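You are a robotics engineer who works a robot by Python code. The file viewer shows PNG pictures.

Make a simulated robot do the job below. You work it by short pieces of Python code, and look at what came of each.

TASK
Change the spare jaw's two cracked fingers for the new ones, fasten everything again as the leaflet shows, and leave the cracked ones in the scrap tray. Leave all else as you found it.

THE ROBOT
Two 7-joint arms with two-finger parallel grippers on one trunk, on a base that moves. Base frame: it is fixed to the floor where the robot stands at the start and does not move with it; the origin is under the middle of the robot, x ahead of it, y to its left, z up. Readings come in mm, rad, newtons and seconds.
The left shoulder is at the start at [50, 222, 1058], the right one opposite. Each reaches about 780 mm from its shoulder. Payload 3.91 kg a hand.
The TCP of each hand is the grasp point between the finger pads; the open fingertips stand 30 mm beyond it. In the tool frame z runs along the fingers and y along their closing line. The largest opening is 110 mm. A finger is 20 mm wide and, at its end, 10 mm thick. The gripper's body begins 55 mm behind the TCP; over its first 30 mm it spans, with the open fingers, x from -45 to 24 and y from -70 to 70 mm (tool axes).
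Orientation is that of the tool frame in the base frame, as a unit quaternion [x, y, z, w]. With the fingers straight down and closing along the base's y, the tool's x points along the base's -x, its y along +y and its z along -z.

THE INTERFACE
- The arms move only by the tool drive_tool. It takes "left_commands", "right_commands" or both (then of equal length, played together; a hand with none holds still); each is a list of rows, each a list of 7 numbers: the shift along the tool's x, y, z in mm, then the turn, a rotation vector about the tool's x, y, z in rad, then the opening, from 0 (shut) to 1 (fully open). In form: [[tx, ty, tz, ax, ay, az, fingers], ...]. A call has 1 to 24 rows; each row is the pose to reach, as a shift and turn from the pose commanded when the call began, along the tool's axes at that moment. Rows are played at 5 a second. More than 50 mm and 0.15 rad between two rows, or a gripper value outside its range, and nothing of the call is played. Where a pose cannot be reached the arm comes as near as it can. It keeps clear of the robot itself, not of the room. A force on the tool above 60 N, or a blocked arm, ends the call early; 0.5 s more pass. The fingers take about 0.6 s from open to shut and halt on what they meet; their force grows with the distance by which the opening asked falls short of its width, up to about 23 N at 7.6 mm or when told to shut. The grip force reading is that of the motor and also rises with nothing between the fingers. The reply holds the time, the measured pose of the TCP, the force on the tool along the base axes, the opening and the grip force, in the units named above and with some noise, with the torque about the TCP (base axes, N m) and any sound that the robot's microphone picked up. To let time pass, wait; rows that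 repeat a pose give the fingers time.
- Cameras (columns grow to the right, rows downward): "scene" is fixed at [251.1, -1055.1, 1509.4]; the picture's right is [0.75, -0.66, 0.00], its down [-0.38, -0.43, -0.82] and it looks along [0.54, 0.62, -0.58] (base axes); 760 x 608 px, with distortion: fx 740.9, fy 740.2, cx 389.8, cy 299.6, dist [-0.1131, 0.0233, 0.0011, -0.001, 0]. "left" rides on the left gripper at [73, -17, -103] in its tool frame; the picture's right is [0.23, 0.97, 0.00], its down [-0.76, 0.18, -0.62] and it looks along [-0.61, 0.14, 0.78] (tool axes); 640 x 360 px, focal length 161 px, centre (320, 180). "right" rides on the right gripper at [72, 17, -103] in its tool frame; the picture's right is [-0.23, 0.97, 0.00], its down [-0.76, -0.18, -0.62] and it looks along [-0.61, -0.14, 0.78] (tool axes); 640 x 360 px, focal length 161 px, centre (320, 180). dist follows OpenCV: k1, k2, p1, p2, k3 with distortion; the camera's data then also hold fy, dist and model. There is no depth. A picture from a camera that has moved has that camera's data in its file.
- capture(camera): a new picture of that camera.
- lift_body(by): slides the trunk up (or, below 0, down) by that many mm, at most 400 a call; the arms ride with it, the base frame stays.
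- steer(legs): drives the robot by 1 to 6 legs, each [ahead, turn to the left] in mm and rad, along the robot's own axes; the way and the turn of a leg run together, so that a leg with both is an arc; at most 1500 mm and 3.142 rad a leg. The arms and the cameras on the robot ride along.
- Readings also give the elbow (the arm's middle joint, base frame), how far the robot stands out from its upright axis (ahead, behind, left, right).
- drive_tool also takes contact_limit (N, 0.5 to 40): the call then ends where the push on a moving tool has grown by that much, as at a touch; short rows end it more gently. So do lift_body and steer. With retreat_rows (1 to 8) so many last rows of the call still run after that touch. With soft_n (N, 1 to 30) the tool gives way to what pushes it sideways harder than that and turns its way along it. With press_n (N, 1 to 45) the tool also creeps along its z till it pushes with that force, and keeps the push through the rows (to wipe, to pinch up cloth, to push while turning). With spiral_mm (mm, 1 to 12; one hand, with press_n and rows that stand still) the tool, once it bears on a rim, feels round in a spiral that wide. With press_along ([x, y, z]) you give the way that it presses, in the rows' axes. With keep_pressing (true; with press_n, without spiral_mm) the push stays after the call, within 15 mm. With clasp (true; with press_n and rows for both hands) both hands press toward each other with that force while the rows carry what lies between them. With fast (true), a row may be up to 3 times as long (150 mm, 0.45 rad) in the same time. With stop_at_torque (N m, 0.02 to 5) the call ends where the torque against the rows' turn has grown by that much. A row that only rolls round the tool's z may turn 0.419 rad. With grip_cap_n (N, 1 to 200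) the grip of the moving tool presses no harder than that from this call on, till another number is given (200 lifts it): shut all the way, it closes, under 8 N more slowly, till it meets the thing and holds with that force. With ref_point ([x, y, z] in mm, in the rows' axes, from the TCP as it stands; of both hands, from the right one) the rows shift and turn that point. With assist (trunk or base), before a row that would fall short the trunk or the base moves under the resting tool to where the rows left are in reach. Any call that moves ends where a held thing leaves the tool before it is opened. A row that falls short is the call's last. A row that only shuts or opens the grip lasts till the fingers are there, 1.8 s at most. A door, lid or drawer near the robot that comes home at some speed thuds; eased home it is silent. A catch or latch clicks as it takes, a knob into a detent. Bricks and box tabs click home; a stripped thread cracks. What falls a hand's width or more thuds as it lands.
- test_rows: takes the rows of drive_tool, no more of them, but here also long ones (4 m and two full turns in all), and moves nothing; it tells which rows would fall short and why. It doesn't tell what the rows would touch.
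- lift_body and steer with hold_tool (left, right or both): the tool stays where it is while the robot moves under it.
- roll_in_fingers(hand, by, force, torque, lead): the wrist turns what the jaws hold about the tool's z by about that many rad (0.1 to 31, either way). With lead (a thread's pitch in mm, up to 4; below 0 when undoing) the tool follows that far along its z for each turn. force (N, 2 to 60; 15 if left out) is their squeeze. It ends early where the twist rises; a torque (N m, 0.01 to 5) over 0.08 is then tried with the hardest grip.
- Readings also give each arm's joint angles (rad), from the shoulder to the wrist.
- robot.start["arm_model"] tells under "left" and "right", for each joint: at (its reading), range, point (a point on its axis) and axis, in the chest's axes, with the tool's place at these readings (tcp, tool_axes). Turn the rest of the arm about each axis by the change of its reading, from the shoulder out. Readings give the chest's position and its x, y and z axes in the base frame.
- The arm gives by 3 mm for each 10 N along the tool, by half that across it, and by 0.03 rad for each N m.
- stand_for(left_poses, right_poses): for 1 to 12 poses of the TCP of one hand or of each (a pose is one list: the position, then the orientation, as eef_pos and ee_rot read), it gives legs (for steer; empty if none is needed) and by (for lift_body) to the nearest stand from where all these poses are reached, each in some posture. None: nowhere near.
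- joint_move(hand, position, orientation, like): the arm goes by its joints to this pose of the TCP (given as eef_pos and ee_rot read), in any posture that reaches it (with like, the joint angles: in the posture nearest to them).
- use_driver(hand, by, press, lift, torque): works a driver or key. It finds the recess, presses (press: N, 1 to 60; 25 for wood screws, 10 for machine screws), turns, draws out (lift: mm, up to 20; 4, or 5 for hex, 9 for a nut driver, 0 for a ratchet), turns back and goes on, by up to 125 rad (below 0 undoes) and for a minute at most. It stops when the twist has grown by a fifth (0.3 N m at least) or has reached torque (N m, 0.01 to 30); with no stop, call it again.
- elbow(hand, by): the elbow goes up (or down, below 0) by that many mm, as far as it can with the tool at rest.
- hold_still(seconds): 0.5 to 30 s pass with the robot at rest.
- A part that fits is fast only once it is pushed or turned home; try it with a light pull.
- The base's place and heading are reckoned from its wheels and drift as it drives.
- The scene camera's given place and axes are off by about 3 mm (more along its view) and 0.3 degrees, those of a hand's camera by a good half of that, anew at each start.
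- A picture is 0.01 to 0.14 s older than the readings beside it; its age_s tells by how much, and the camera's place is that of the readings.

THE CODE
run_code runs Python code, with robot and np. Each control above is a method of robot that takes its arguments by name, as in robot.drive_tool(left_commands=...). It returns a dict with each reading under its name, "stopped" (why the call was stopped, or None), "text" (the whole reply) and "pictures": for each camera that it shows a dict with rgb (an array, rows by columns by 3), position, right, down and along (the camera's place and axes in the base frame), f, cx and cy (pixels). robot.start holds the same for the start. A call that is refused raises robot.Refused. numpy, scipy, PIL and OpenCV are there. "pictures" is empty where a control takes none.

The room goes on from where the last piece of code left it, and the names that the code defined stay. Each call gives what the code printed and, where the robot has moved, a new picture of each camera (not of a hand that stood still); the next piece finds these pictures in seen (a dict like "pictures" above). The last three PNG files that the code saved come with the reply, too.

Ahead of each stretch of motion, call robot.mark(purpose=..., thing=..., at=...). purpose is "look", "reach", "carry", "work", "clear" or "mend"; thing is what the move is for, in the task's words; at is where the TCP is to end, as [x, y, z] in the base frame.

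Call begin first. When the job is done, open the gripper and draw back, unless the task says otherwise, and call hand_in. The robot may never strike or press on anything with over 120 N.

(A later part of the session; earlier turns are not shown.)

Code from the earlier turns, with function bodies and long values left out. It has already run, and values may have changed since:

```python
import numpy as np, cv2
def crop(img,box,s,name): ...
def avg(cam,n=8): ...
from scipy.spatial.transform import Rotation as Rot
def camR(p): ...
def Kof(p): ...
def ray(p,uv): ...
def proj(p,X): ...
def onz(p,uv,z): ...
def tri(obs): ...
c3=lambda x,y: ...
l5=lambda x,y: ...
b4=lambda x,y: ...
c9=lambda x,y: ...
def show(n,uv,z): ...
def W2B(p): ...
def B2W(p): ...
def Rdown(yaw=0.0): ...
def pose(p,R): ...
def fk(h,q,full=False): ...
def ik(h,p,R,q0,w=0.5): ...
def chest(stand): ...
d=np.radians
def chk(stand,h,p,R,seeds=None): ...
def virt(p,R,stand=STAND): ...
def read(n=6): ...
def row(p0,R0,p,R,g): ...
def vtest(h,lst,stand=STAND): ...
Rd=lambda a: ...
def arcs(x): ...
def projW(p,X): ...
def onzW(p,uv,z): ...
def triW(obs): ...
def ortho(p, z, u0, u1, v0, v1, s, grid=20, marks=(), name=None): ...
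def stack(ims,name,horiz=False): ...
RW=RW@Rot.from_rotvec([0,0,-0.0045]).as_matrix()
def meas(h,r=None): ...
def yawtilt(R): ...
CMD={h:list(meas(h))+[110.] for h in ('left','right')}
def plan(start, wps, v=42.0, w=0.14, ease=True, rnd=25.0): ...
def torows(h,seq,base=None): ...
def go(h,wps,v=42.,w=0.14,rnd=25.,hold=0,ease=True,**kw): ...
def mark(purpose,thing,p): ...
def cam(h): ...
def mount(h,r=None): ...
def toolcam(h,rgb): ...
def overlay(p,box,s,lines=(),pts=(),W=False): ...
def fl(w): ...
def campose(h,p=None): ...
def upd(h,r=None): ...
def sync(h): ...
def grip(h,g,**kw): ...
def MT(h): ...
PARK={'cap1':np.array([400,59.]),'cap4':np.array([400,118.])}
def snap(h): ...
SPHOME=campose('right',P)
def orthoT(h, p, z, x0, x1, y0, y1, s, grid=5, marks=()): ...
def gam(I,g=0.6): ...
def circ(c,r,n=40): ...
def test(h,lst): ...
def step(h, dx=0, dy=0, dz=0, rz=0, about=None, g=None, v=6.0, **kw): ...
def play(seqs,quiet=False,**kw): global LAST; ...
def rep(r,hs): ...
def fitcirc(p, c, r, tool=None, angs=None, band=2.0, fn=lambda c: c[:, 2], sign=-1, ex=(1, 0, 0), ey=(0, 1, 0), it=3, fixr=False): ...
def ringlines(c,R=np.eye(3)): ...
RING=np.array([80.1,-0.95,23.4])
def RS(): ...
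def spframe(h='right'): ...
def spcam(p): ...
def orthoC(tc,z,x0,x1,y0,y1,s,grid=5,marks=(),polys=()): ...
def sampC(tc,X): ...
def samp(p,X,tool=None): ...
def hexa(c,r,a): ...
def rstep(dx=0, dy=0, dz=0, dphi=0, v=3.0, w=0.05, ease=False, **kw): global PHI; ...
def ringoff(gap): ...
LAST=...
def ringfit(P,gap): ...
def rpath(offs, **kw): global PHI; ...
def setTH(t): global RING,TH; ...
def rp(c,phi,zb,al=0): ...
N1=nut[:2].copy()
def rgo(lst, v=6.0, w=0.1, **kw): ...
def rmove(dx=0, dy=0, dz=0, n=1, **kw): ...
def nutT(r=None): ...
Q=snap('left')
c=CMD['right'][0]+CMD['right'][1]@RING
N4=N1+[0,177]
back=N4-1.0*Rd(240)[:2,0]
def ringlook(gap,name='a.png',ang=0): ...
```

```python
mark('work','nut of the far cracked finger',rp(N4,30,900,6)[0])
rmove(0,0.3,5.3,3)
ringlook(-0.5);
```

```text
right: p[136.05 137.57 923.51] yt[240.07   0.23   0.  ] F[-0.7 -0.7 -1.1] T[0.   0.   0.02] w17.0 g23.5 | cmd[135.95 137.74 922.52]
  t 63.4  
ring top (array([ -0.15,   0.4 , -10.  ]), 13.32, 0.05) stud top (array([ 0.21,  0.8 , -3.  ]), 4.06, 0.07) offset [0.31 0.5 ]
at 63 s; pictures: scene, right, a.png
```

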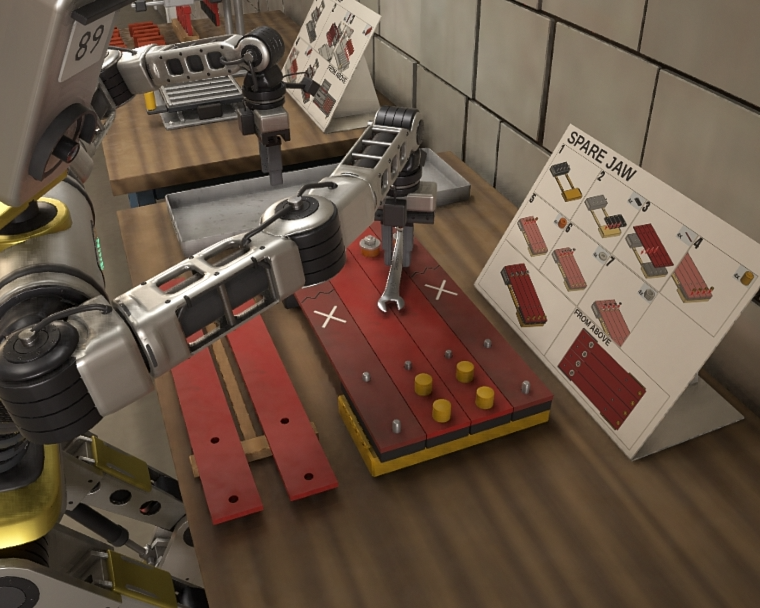

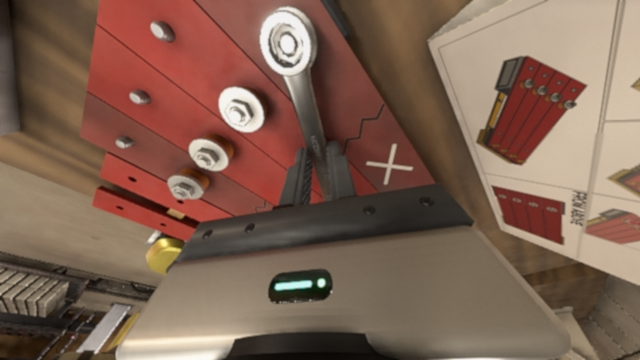

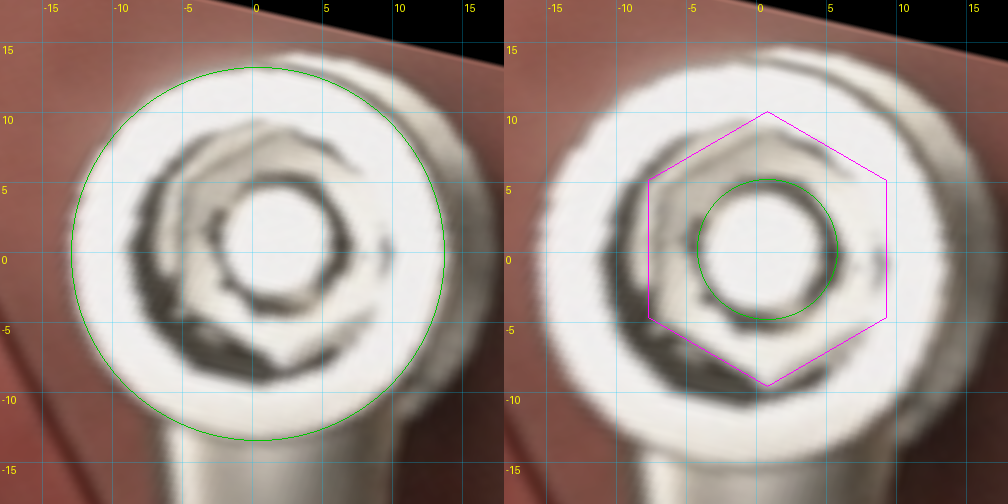

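```python
rmove(0.4,0.4,4.5,3,contact_limit=5)
ringlook(-4.5);
```

```text
right: p[135.8  137.85 920.26] yt[239.96   0.49  -0.17] F[ 0.4 -0.3  1.1] T[-0.07 -0.14 -0.01] w17.0 g23.7 | cmd[135.8  138.29 918.02]
  t 64.3  
ring top (array([ -0.14,   0.35, -10.  ]), 13.27, 0.07) stud top (array([ 0.52,  0.62, -7.  ]), 4.06, 0.04) offset [0.62 0.32]
at 64 s; pictures: scene, a.png
```

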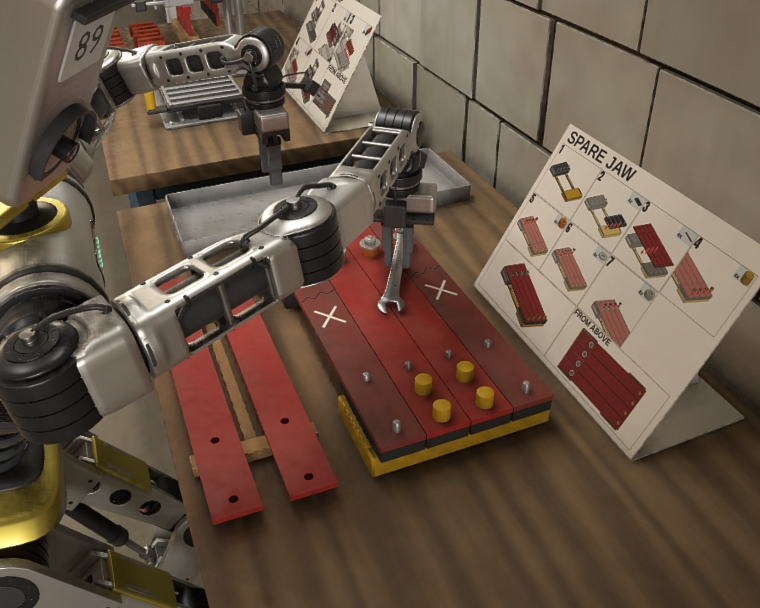

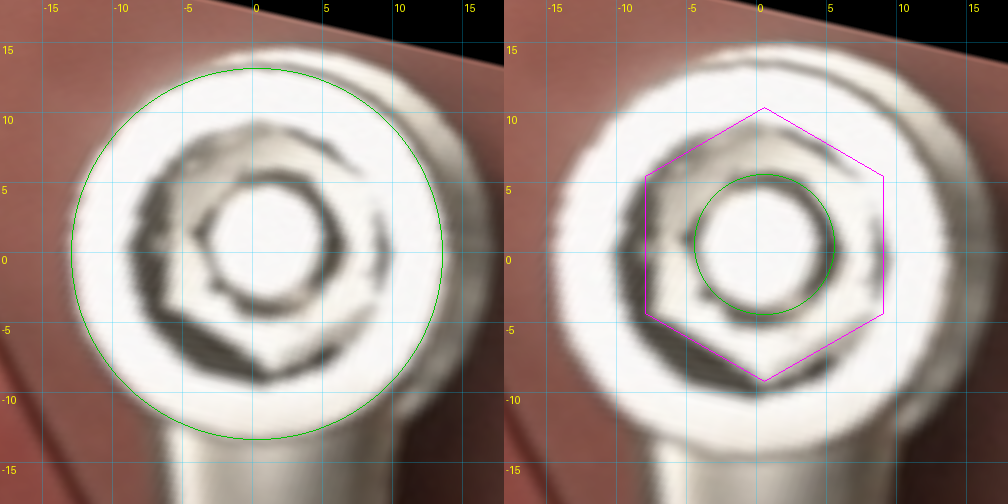

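```python
c=CMD['right'][0]+CMD['right'][1]@RING; print(c)
rgo([(c[:2],30,c[2]-0.5,6.3)],w=0.03); print(nutT())
for k in range(4):
    r=rstep(dphi=-1.7,w=0.03,contact_limit=25); print('nut torque, yaw',nutT())
    if r['stopped']: break
ringlook(-5);
```

```text
[ 66.18 177.33 899.2 ]
right: p[134.81 139.12 921.31] yt[239.93   1.73  -0.72] F[ 2.3 -0.6  0.1] T[ 0.03  0.02 -0.03] w17.0 g23.4 | cmd[135.29 138.58 919.88]
  t 64.9  
(0.02, np.float64(240.0))
right: p[136.04 140.39 921.55] yt[241.5    2.    -1.03] F[ 2.5 -4.2  0.5] T[-0.07  0.01 -0.07] w17.0 g22.7 | cmd[136.41 140.65 919.88]
  t 65.7  
nut torque, yaw (-0.27, np.float64(241.5))
right: p[136.48 141.99 921.4 ] yt[243.25   2.09  -1.11] F[ 3.2 -2.6 -0.7] T[-0.03  0.01 -0.13] w17.0 g22.8 | cmd[137.46 142.75 919.88]
  t 66.3  
nut torque, yaw (-0.2, np.float64(243.2))
right: p[139.21 144.79 922.54] yt[245.15   1.94  -1.04] F[ 3.1 -2.7 -0.6] T[-0.09 -0.11 -0.09] w17.0 g23.4 | cmd[138.46 144.88 919.88]
  t 66.8  
nut torque, yaw (-0.19, np.float64(245.1))
right: p[138.62 145.76 921.91] yt[246.54   2.08  -0.74] F[ 3.7 -0.6 -0.5] T[-0.04 -0.   -0.15] w17.0 g23.3 | cmd[139.39 147.04 919.88]
  t 67.6  
nut torque, yaw (-0.08, np.float64(246.6))
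ring top (array([ -0.28,   0.51, -10.  ]), 13.33, 0.07) stud top (array([ 0.33,  0.82, -7.5 ]), 4.11, 0.07) offset [0.43 0.52]
at 68 s; pictures: scene, right, a.png
```

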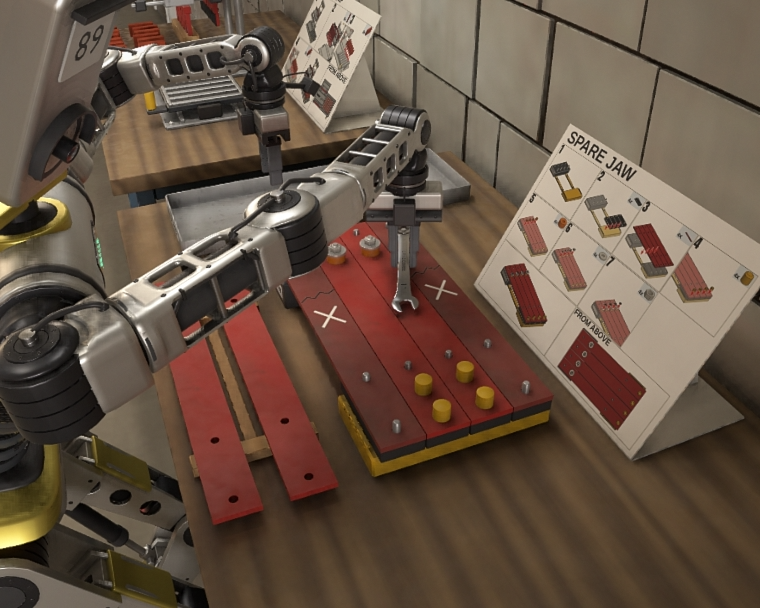

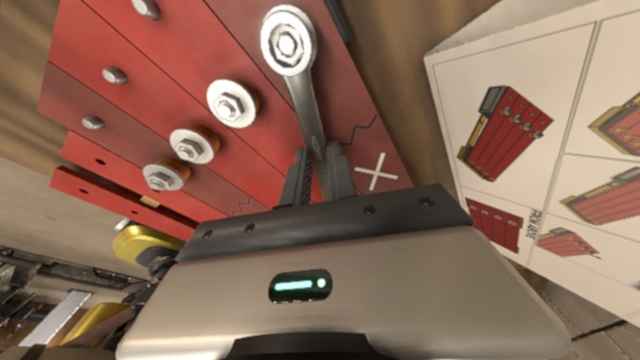

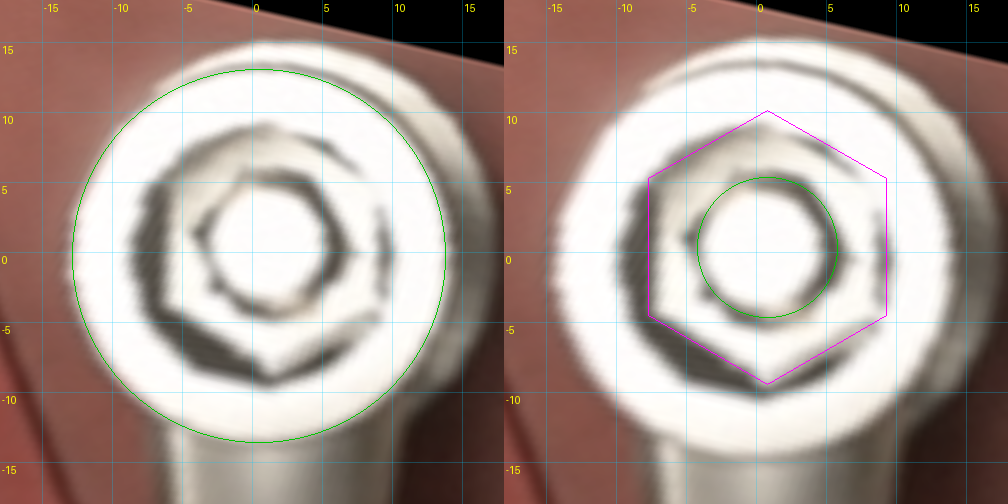

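```python
c=CMD['right'][0]+CMD['right'][1]@RING
rgo([(c[:2],17,c[2]+0.8,7.7)],w=0.06); print(nutT())
mark('clear','nut of the far cracked finger',CMD['right'][0]+[0,0,20])
rmove(0,0,-18,3)
RH=SPHOME[0]+SPHOME[1]@np.array([80,-1.1,30]); print(RH,yawtilt(SPHOME[1]))
pa,Ra=rp(RH[:2],270-172.2,826)
mark('carry','spanner',pa)
print(test('right',[([300,110,975],Rd(235)),([560,80,975],Rd(185)),(pa+[0,0,60],Ra),(pa,Ra)]))
go('right',[([200,130,975],Rd(245)),([580,80,975],rp(RH[:2],88,826)[1]),(pa+[0,0,50],Ra),(pa,Ra)],v=42,rnd=35)
go('right',[(pa-[0,0,8],Ra)],v=2,ease=False,contact_limit=3)
```

```text
right: p[143.  155.2 920.4] yt[252.91   0.93  -0.06] F[ 3.1 -0.7 -1.3] T[-0.03 -0.13 -0.02] w17.0 g22.8 | cmd[142.7  154.98 918.74]
  t 68.3  
(-0.01, np.float64(252.9))
right: p[142.01 155.22 938.01] yt[252.92   0.67   0.07] F[-0.2 -0.8 -1.8] T[-0.01 -0.01 -0.02] w17.0 g22.6 | cmd[142.7  154.98 936.74]
  t 69.3  
[664.32 156.91 820.64] [172.21   0.12  -0.16]
every row is in reach
right: p[655.09  81.46 859.44] yt[172.39  -1.    -8.08] F[ 0.6  0.3 -1.3] T[ 0.04 -0.03 -0.01] w17.0 g23.1 | cmd[654.94  81.06 855.74]
  t 73.0  
right: p[654.89  83.37 852.24] yt[172.43  -1.04  -7.72] F[-0.9  0.  -1.5] T[ 0.14 -0.03  0.02] w17.0 g23.5 | cmd[654.94  81.06 847.74]
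  t 74.1
at 74 s; pictures: scene, right
```

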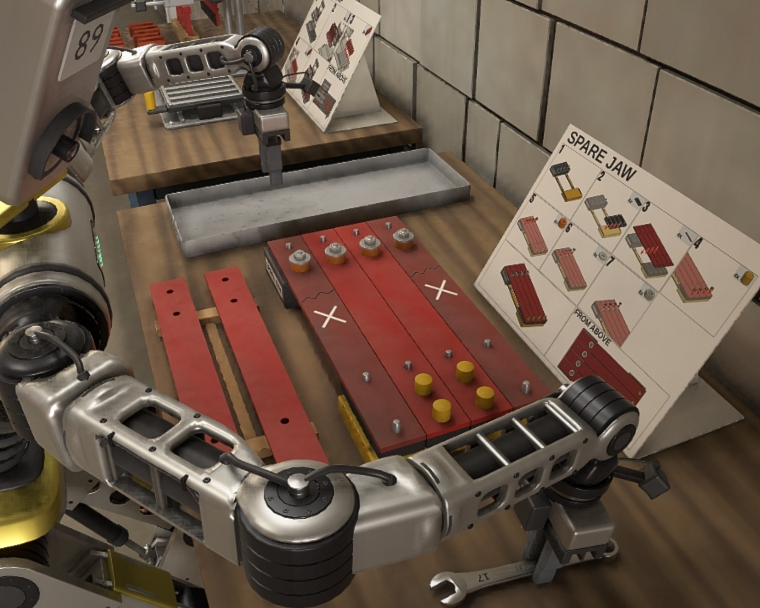

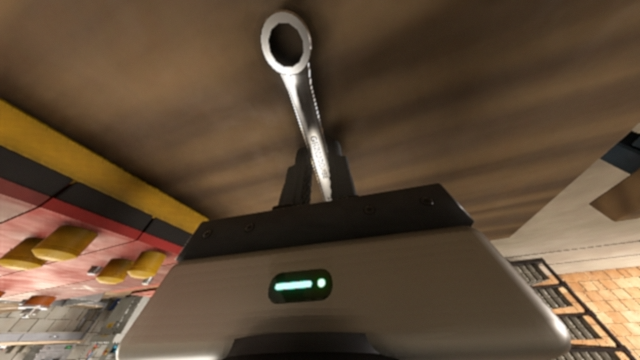

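```python
def resync(h):
    p,R=meas(h); pc,Rc=campose(h); CMD[h][0]=(p+pc)/2; CMD[h][1]=Rc; return CMD[h][0].copy()
p=resync('right'); resync('left')
mark('clear','spanner',[560,20,975])
go('right',[(p-[0,0,1.3],)],ease=False,quiet=True); grip('right',36,quiet=True)
def Rt(yaw,tilt): # lean the hand toward +u, fingers pointing to -u
    return Rot.from_rotvec([0,d(tilt),0]).as_matrix()@Rd(yaw)
sr=plan(CMD['right'],[(p+[0,0,50],),([530,10,975],Rt(180,12),60)],v=30)
sl=plan(CMD['left'],[([65,0,985],Rd(155),32),([65,0,952],)],v=30)
mark('reach','nut of the near cracked finger',[65,0,952])
play({'right':sr,'left':sl})
Q=snap('left'); P=snap('right')
stack([ortho(Q,905,45,85,-20,20,16,5),ortho(Q,896.5,45,85,-20,20,16,5)],'a.png',True)
print(fitcirc(Q,[65,0,896.5],17,angs=np.arange(150,390,6)),fitcirc(Q,[65,59,896.5],17))
```

```text
right: p[528.52  10.42 973.46] yt[179.84 -11.94  -0.14] F[0.5 0.5 0.2] T[-0.01 -0.   -0.01] w60.2 g0.1 | cmd[530.  10. 975.]
left: p[ 64.     1.69 952.32] yt[155.5    0.02  -0.11] F[-0.3 -0.6 -0.4] T[ 0.    0.02 -0.02] w32.0 g0.1 | cmd[ 65.   0. 952.]
  t 77.9  
(array([ 64.64,   1.22, 896.5 ]), 16.97, 0.09) (array([ 64.54,  60.45, 896.5 ]), 16.88, 0.07)
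at 78 s; pictures: scene, right, left, a.png
```

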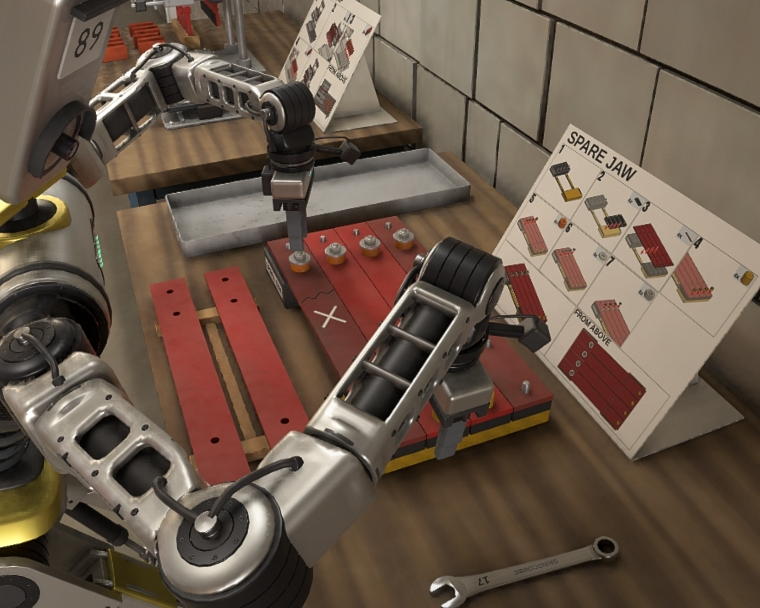

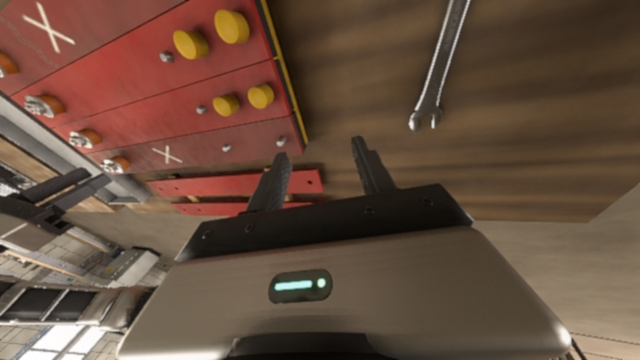

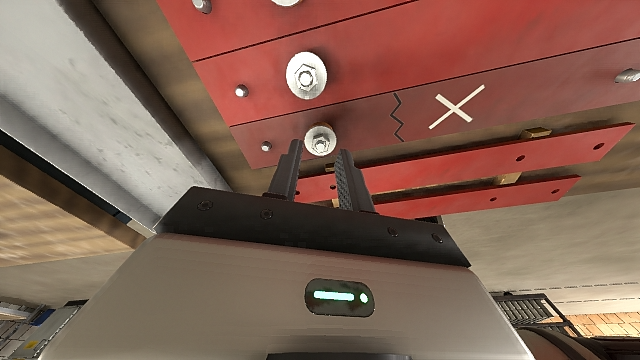

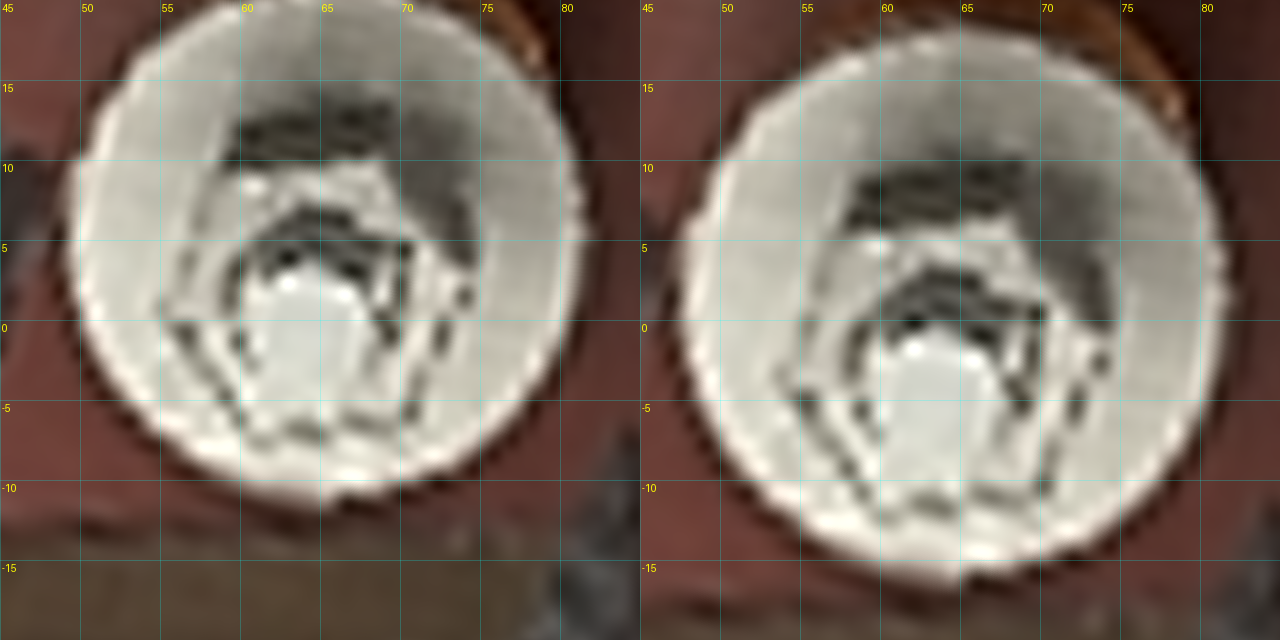

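```python
sync('left')
go('left',[([64.64,1.2,927.8],Rd(156),27)],v=9)
grip('left',0)
mark('work','nut of the near cracked finger',[64.6,1.2,931])
r=robot.roll_in_fingers(hand='left',by=-12.566,force=15,lead=-1.5); LAST=r; rep(r,['left']); print(r['text'])
Q=snap('left'); P=snap('right')
stack([overlay(Q,(280,120,360,190),10),overlay(cam('scene'),(270,230,340,285),12)],'a.png',True)
```

```text
left: p[ 64.58   1.5  927.13] yt[155.64  -0.06  -0.04] F[ 0.4 -0.2  0.9] T[0.01 0.03 0.  ] w26.8 g0.1 | cmd[ 64.64   1.2  927.8 ]
  t 79.4  
left: p[ 64.46   1.06 927.12] yt[155.76  -0.03  -0.03] F[ 2.4 -1.2  0.3] T[-0.01 -0.07 -0.03] w16.3 g22.8 | cmd[ 64.64   1.2  927.8 ]
  t 80.0  
left: p[ 65.08   1.81 930.41] yt[155.77   0.24  -0.21] F[-0.5  0.  -0.3] T[-0.02 -0.01 -0.02] w26.5 g0.1 | cmd[ 64.64   1.2  927.8 ]
  t 133.6  ['fingers rolled: -12.566', 'strokes: 6']
time: 133.6
left_eef_pos: [797.7, -226.3, 930.0]
left_ee_rot: [0.93, -0.367, -0.002, 0.001]
left_force: [0.2, 0.5, -0.3]
left_mean force: [-0.03, 0.09, 0.0]
left_ft_torque: [0.0, 0.02, -0.02]
left_width: 26.5
left_gripper_force: 0.1
left_joint angles: [1.456, 0.737, -1.241, 1.969, -1.548, 1.833, 0.796]
left_elbow: [768.7, 51.4, 1044.9]
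right_eef_pos: [654.6, -667.7, 973.5]
right_ee_rot: [0.981, -0.163, 0.016, -0.102]
right_force: [-0.1, -0.3, 0.0]
right_mean force: [0.07, -0.09, 0.0]
right_ft_torque: [-0.01, -0.04, -0.02]
right_width: 60.2
right_gripper_force: 0.1
right_joint angles: [1.745, 1.236, -1.466, 1.84, -1.272, 1.691, 0.658]
right_elbow: [369.7, -767.8, 1085.9]
trunk travel left (down, up): [-305.0, 177.0]
robot x, y, heading: [371.4, -245.8, -0.328]
stands out: [503.0, 293.0, 474.0, 560.0]
chest position: [371.5, -245.1, 1064.5]
chest axes: [[0.9475, -0.3197, 0.0], [0.3197, 0.9475, 0.0], [0.0, 0.0, 1.0]]
fingers rolled: -12.566
strokes: 6
at 134 s; pictures: scene, left, a.png
```

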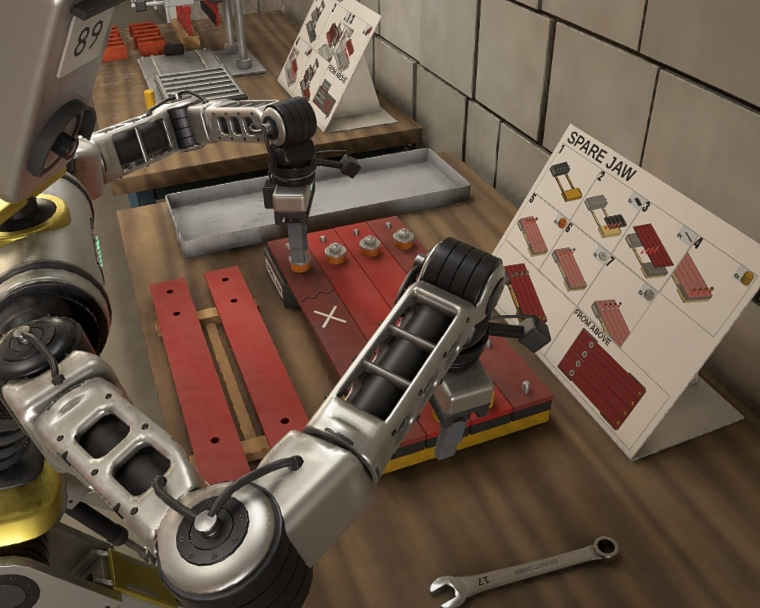

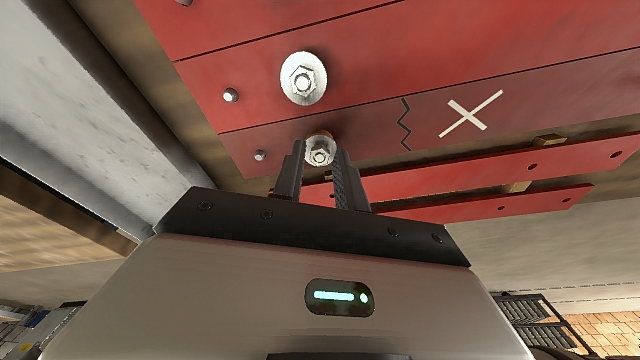

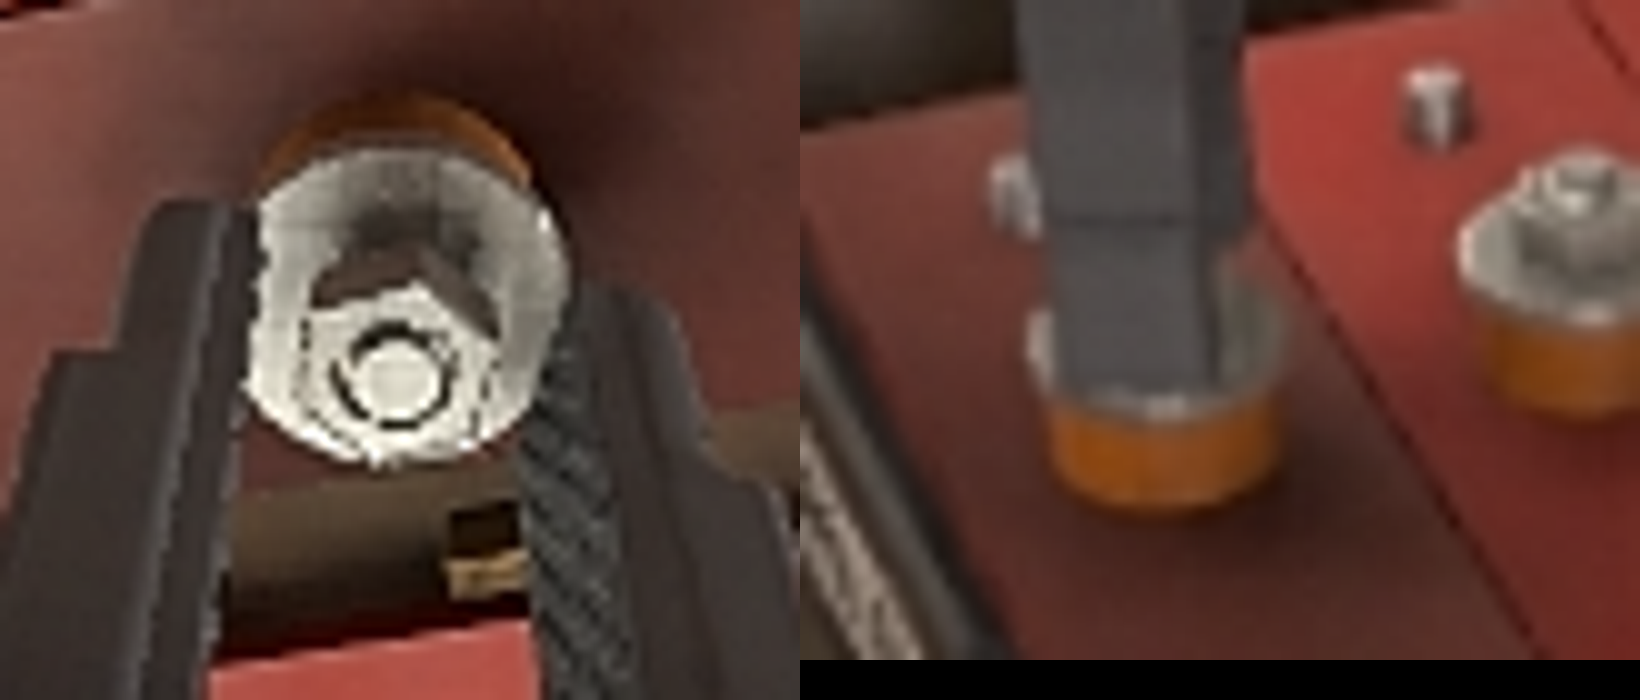

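```python
import time; t0=time.time()
print(fitcirc(Q,[65,1,896.5],17,angs=np.r_[np.arange(30,100,5),np.arange(220,290,5)],fixr=True))
stack([ortho(Q,908,45,85,-20,20,14,5)],'b.png',True)
mark('work','nut of the near cracked finger',[64.6,1.2,940])
r=robot.roll_in_fingers(hand='left',by=-31,force=15,lead=-1.5); LAST=r; rep(r,['left']); print(time.time()-t0)
Q=snap('left')
stack([overlay(Q,(280,120,360,190),10),overlay(cam('scene'),(270,230,340,285),12)],'a.png',True)
```

```text
(array([ 65.67,  -0.47, 896.5 ]), 17.0, 0.09)
left: p[ 64.43   1.11 937.33] yt[256.28   0.74  -0.13] F[ 0.  -0.3 -0.3] T[-0.01 -0.03  0.02] w16.6 g13.2 | cmd[ 64.64   1.2  927.8 ]
  t 184.4 STOP: it has come off its thread and is still held ['fingers rolled: -14.312', 'strokes: 6', 'stopped: it has come off its thread and is still held']
73.85882043838501
at 184 s; pictures: scene, left, b.png, a.png
```

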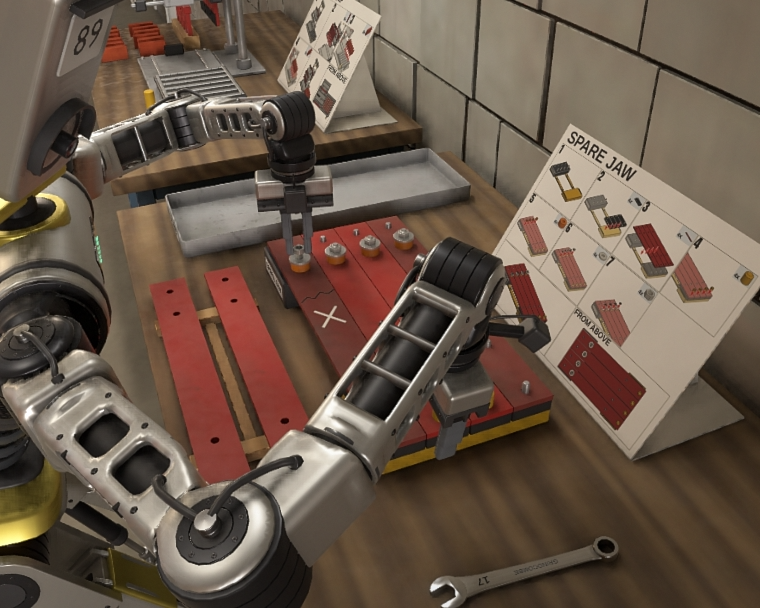

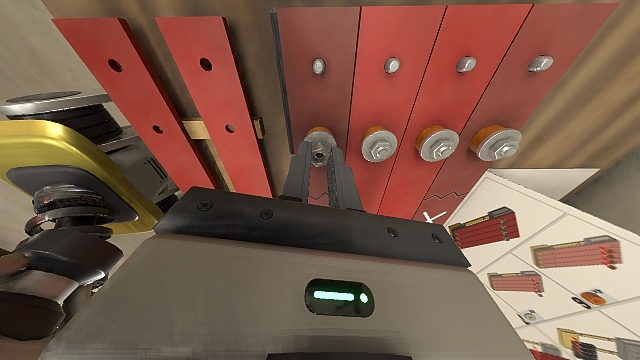

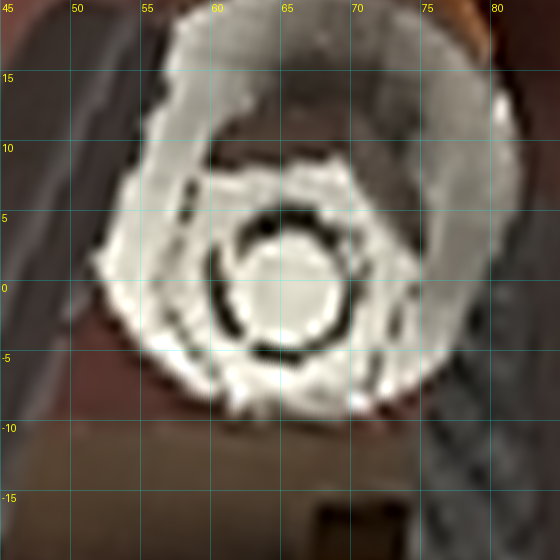

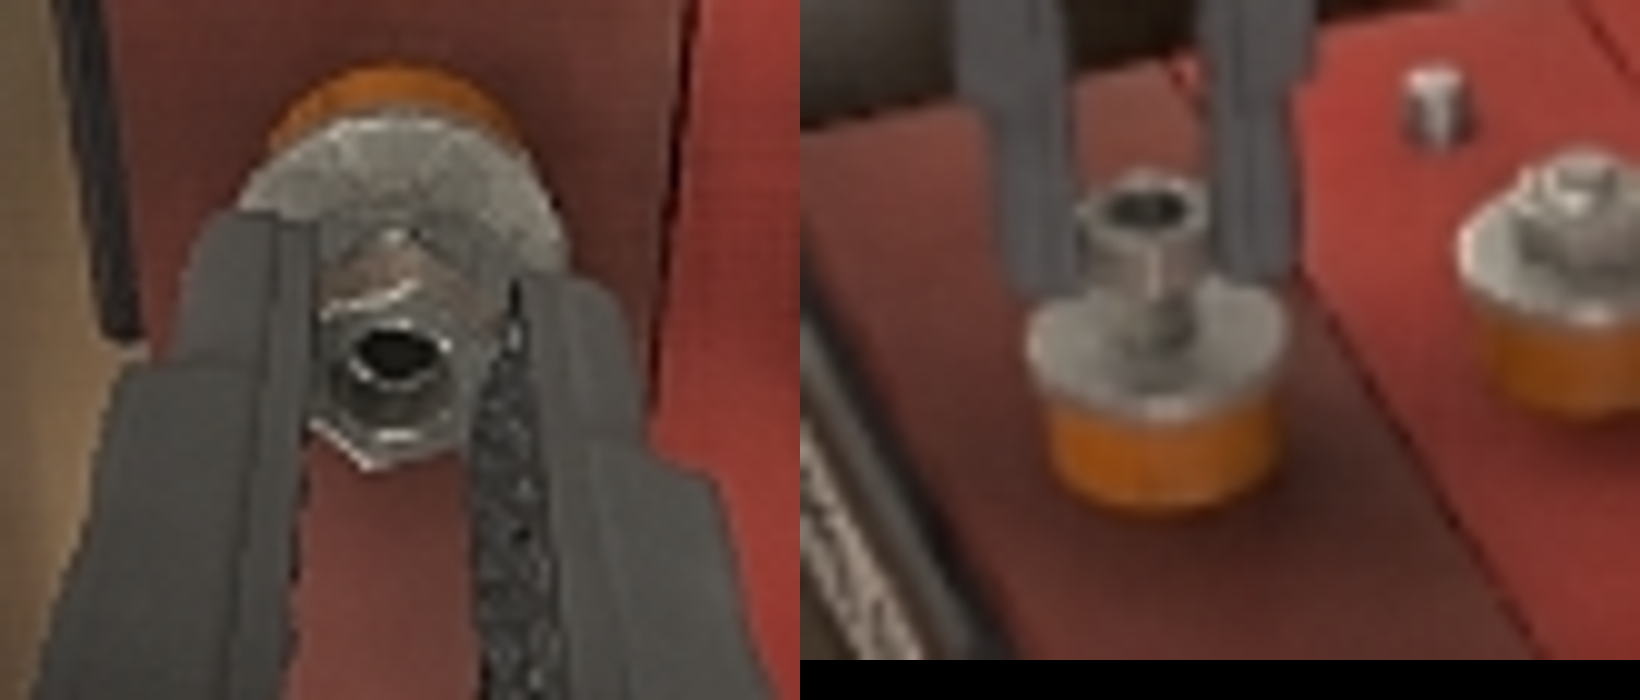

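```python
p=resync('left'); CMD['left'][2]=0
PARK.update(nut1=np.array([275,59.]),washer1=np.array([177,59.]),sleeve1=np.array([122,59.]),nut4=np.array([275,118.]),washer4=np.array([177,118.]),sleeve4=np.array([122,118.]))
def setdown(h,key,z,yaw=180,zc=958,lim=3,via=None,g=0):
    p=CMD[h][0].copy(); x=PARK[key][:2]
    go(h,[([p[0],p[1],zc],None,g),([x[0],x[1],zc],Rd(yaw)),([x[0],x[1],z+6],)],v=32,rnd=14,quiet=True); resync(h)
    p=CMD[h][0].copy()
    r=go(h,[([p[0],p[1],z-4],Rd(yaw))],v=2.5,ease=False,contact_limit=lim)
    PARK[key]=resync(h); return r
mark('carry','nut of the near cracked finger',[275,59,908])
setdown('left','nut1',908)
Q=snap('left'); overlay(Q,(280,120,360,190),10).save('a.png')
```

```text
left: p[275.57  58.19 909.38] yt[179.89   0.    -0.21] F[0.6 0.  0.1] T[-0.01 -0.03  0.01] w16.0 g23.0 | cmd[275.57  58.19 909.38]
  t 188.8 STOP: stopped in row 4 (left hand): the force on the tool changed by as much as was asked; the commanded pose now lies on the row's line, as far along as th
at 189 s; pictures: scene, left, a.png
```

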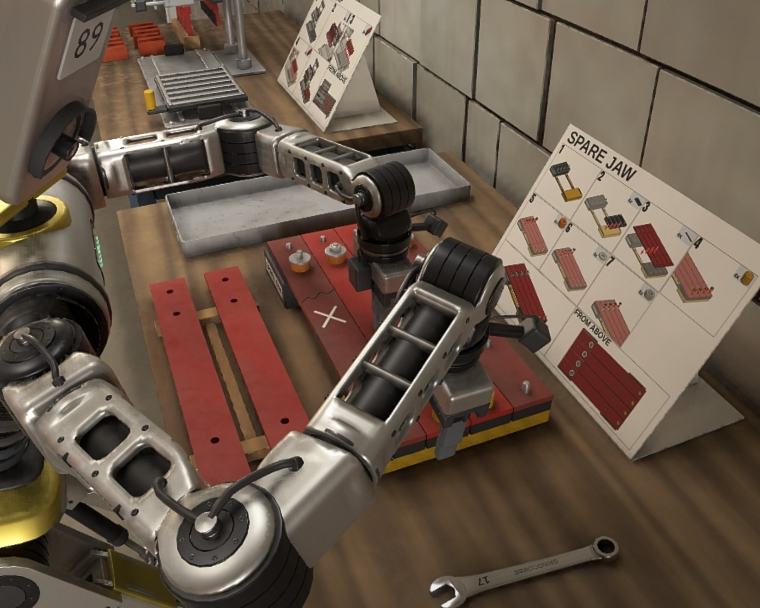

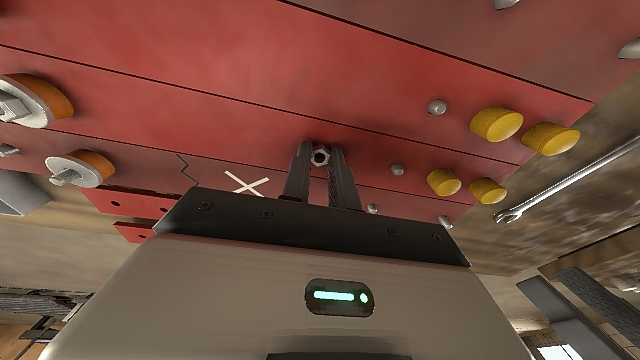

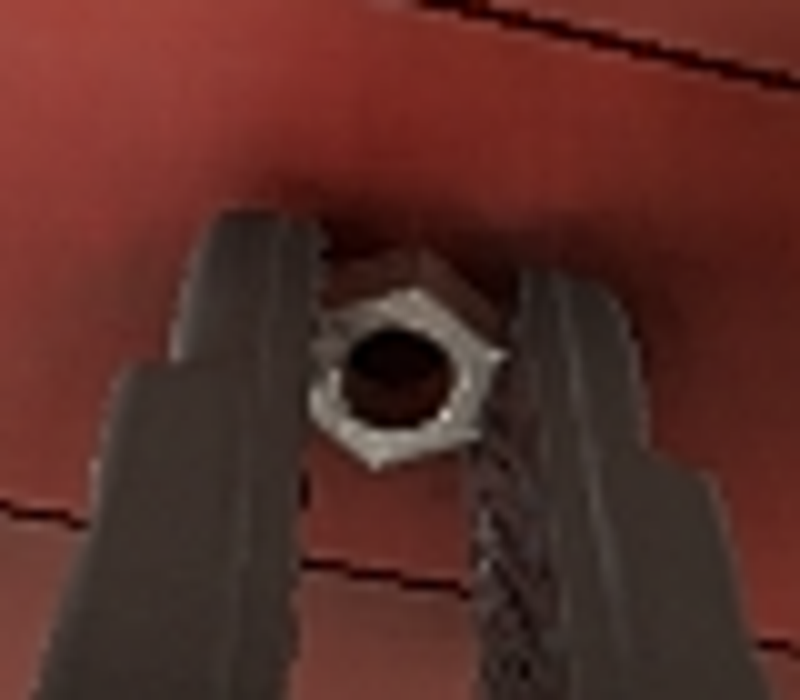

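```python
def leave(h,g0,to,R,g,zc=955,**kw):
    p=CMD[h][0].copy(); grip(h,g0,quiet=True)
    return go(h,[([p[0],p[1],zc],None,g0),([to[0],to[1],zc],R,g),(to,)],v=34,rnd=14,**kw)
mark('reach','washer of the near cracked finger',[65,0.5,944])
leave('left',30,[65,0.5,944],Rd(180),46)
Q=snap('left'); print(fitcirc(Q,[65,0.5,896.5],17,angs=np.arange(150,390,6)),campose('left')[0])
stack([ortho(Q,896.5,45,85,-20,20,12,5),ortho(Q,909,45,85,-20,20,12,5)],'a.png',True)
```

```text
left: p[ 64.64   1.47 943.38] yt[179.87   0.02   0.11] F[ 0.4 -0.9  0. ] T[-0.01  0.04  0.01] w51.2 g0.1 | cmd[ 65.    0.5 944. ]
  t 192.3  
(array([ 65.58,   0.38, 896.5 ]), 17.03, 0.09) [ 64.3    1.17 943.66]
at 192 s; pictures: scene, left, a.png
```

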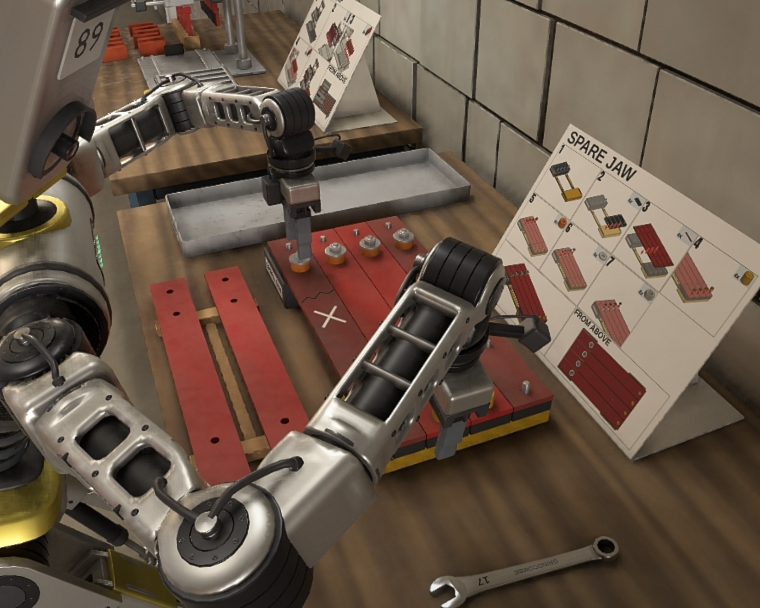

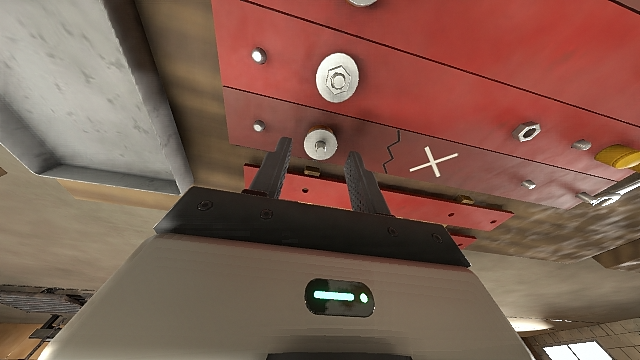

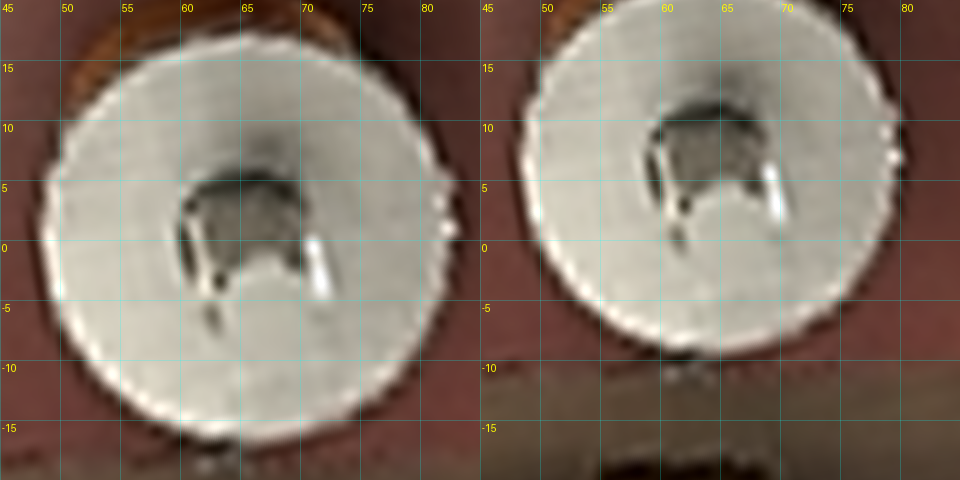

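```python
_plan0=plan
def plan(start,wps,v=42.,w=0.14,ease=True,rnd=25.):
    s=_plan0(start,wps,v,w,ease,rnd); out=[]; g=start[2]
    tg=[start[2]]
    for wp in wps: tg.append(wp[2] if len(wp)>2 and wp[2] is not None else tg[-1])
    for p,R,x in s:
        # the opening changes in one step, not by driblets
        if abs(x-g)>1e-6:
            for i in range(len(tg)-1):
                if tg[i]==g and tg[i+1]!=g and min(tg[i],tg[i+1])-1e-6<=x<=max(tg[i],tg[i+1])+1e-6 and abs(x-g)>1e-6 and (x-g)*(tg[i+1]-g)>0:
                    g=tg[i+1]; tg=tg[i+1:]; break
        out.append((p,R,g))
    out[-1]=(out[-1][0],out[-1][1],s[-1][2])
    return out
sync('left'); c=np.array([65.5,0.4])
go('left',[([*c,923],Rd(180),46)],v=9)
grip('left',0)
mark('carry','washer of the near cracked finger',[177,59,908])
go('left',[([*c,942],)],v=7,ease=False,contact_limit=8)
Q=snap('left'); overlay(Q,(280,110,360,190),8).save('a.png')
```

```text
left: p[ 65.7    0.83 922.16] yt[179.9    0.07   0.07] F[0.3 0.7 0.6] T[-0.03 -0.01 -0.01] w45.3 g0.0 | cmd[ 65.5   0.4 923. ]
  t 193.4  
left: p[ 65.82   0.76 922.12] yt[179.89   0.07   0.07] F[-1.4 -0.7  0.2] T[ 0.03 -0.02  0.  ] w32.8 g23.0 | cmd[ 65.5   0.4 923. ]
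  t 194.2  
left: p[ 65.73   0.94 941.72] yt[179.91   0.02   0.05] F[-0.3 -0.4 -0.1] T[-0.03 -0.    0.  ] w32.8 g23.1 | cmd[ 65.5   0.4 942. ]
  t 195.4
at 195 s; pictures: scene, left, a.png
```

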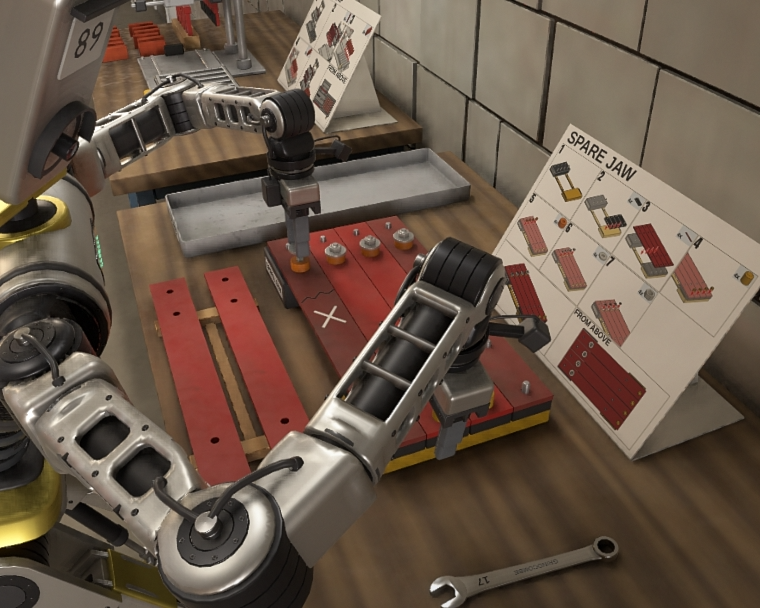

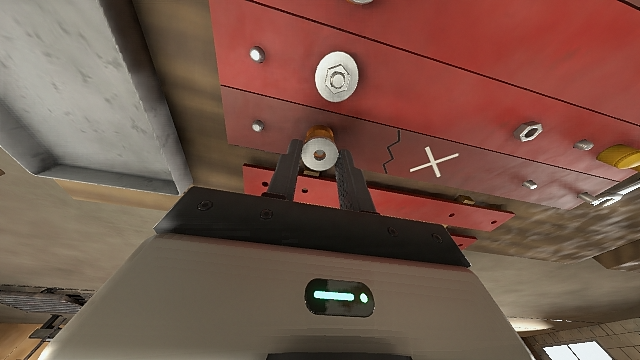

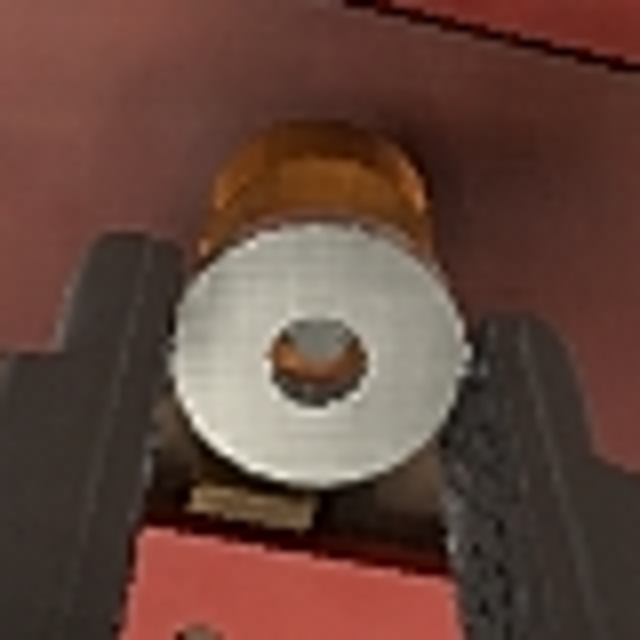

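```python
print('washer in hand',fitcirc(Q,[0,0,25.6],17,'left'))
setdown('left','washer1',908,zc=950)
mark('reach','sleeve of the near cracked finger',[65.5,0.4,911])
leave('left',46,[65.5,0.4,944],Rd(180),46,zc=950)
Q=snap('left'); orange=lambda c:c[:,1]-c[:,2]+0.3*c[:,0]
cc=fitcirc(Q,[65,0.5,893.5],14,angs=np.arange(170,370,6),fn=orange); print(cc)
stack([ortho(Q,893.5,45,85,-20,20,12,5,marks=[(*cc[0][:2],cc[1])]),ortho(Q,877.5,45,205,-20,90,4.4,10)],'a.png',True)
```

```text
washer in hand (array([-0.23,  0.3 , 25.6 ]), 16.89, 0.09)
left: p[176.74  61.17 908.73] yt[179.87  -0.12   0.08] F[-0.9  0.4 -0.6] T[ 0.   -0.01 -0.01] w32.8 g23.2 | cmd[176.74  61.17 908.73]
  t 198.5 STOP: stopped in row 4 (left hand): the force on the tool changed by as much as was asked; the commanded pose now lies on the row's line, as far along as th 
left: p[ 65.52  -3.2  943.76] yt[180.     0.09   0.08] F[-0.5  1.3 -0.2] T[ 0.01  0.   -0.02] w45.6 g0.0 | cmd[ 65.5   0.4 944. ]
  t 200.9  
(array([ 66.02,   0.76, 893.5 ]), 14.86, 0.08)
at 201 s; pictures: scene, left, a.png
```

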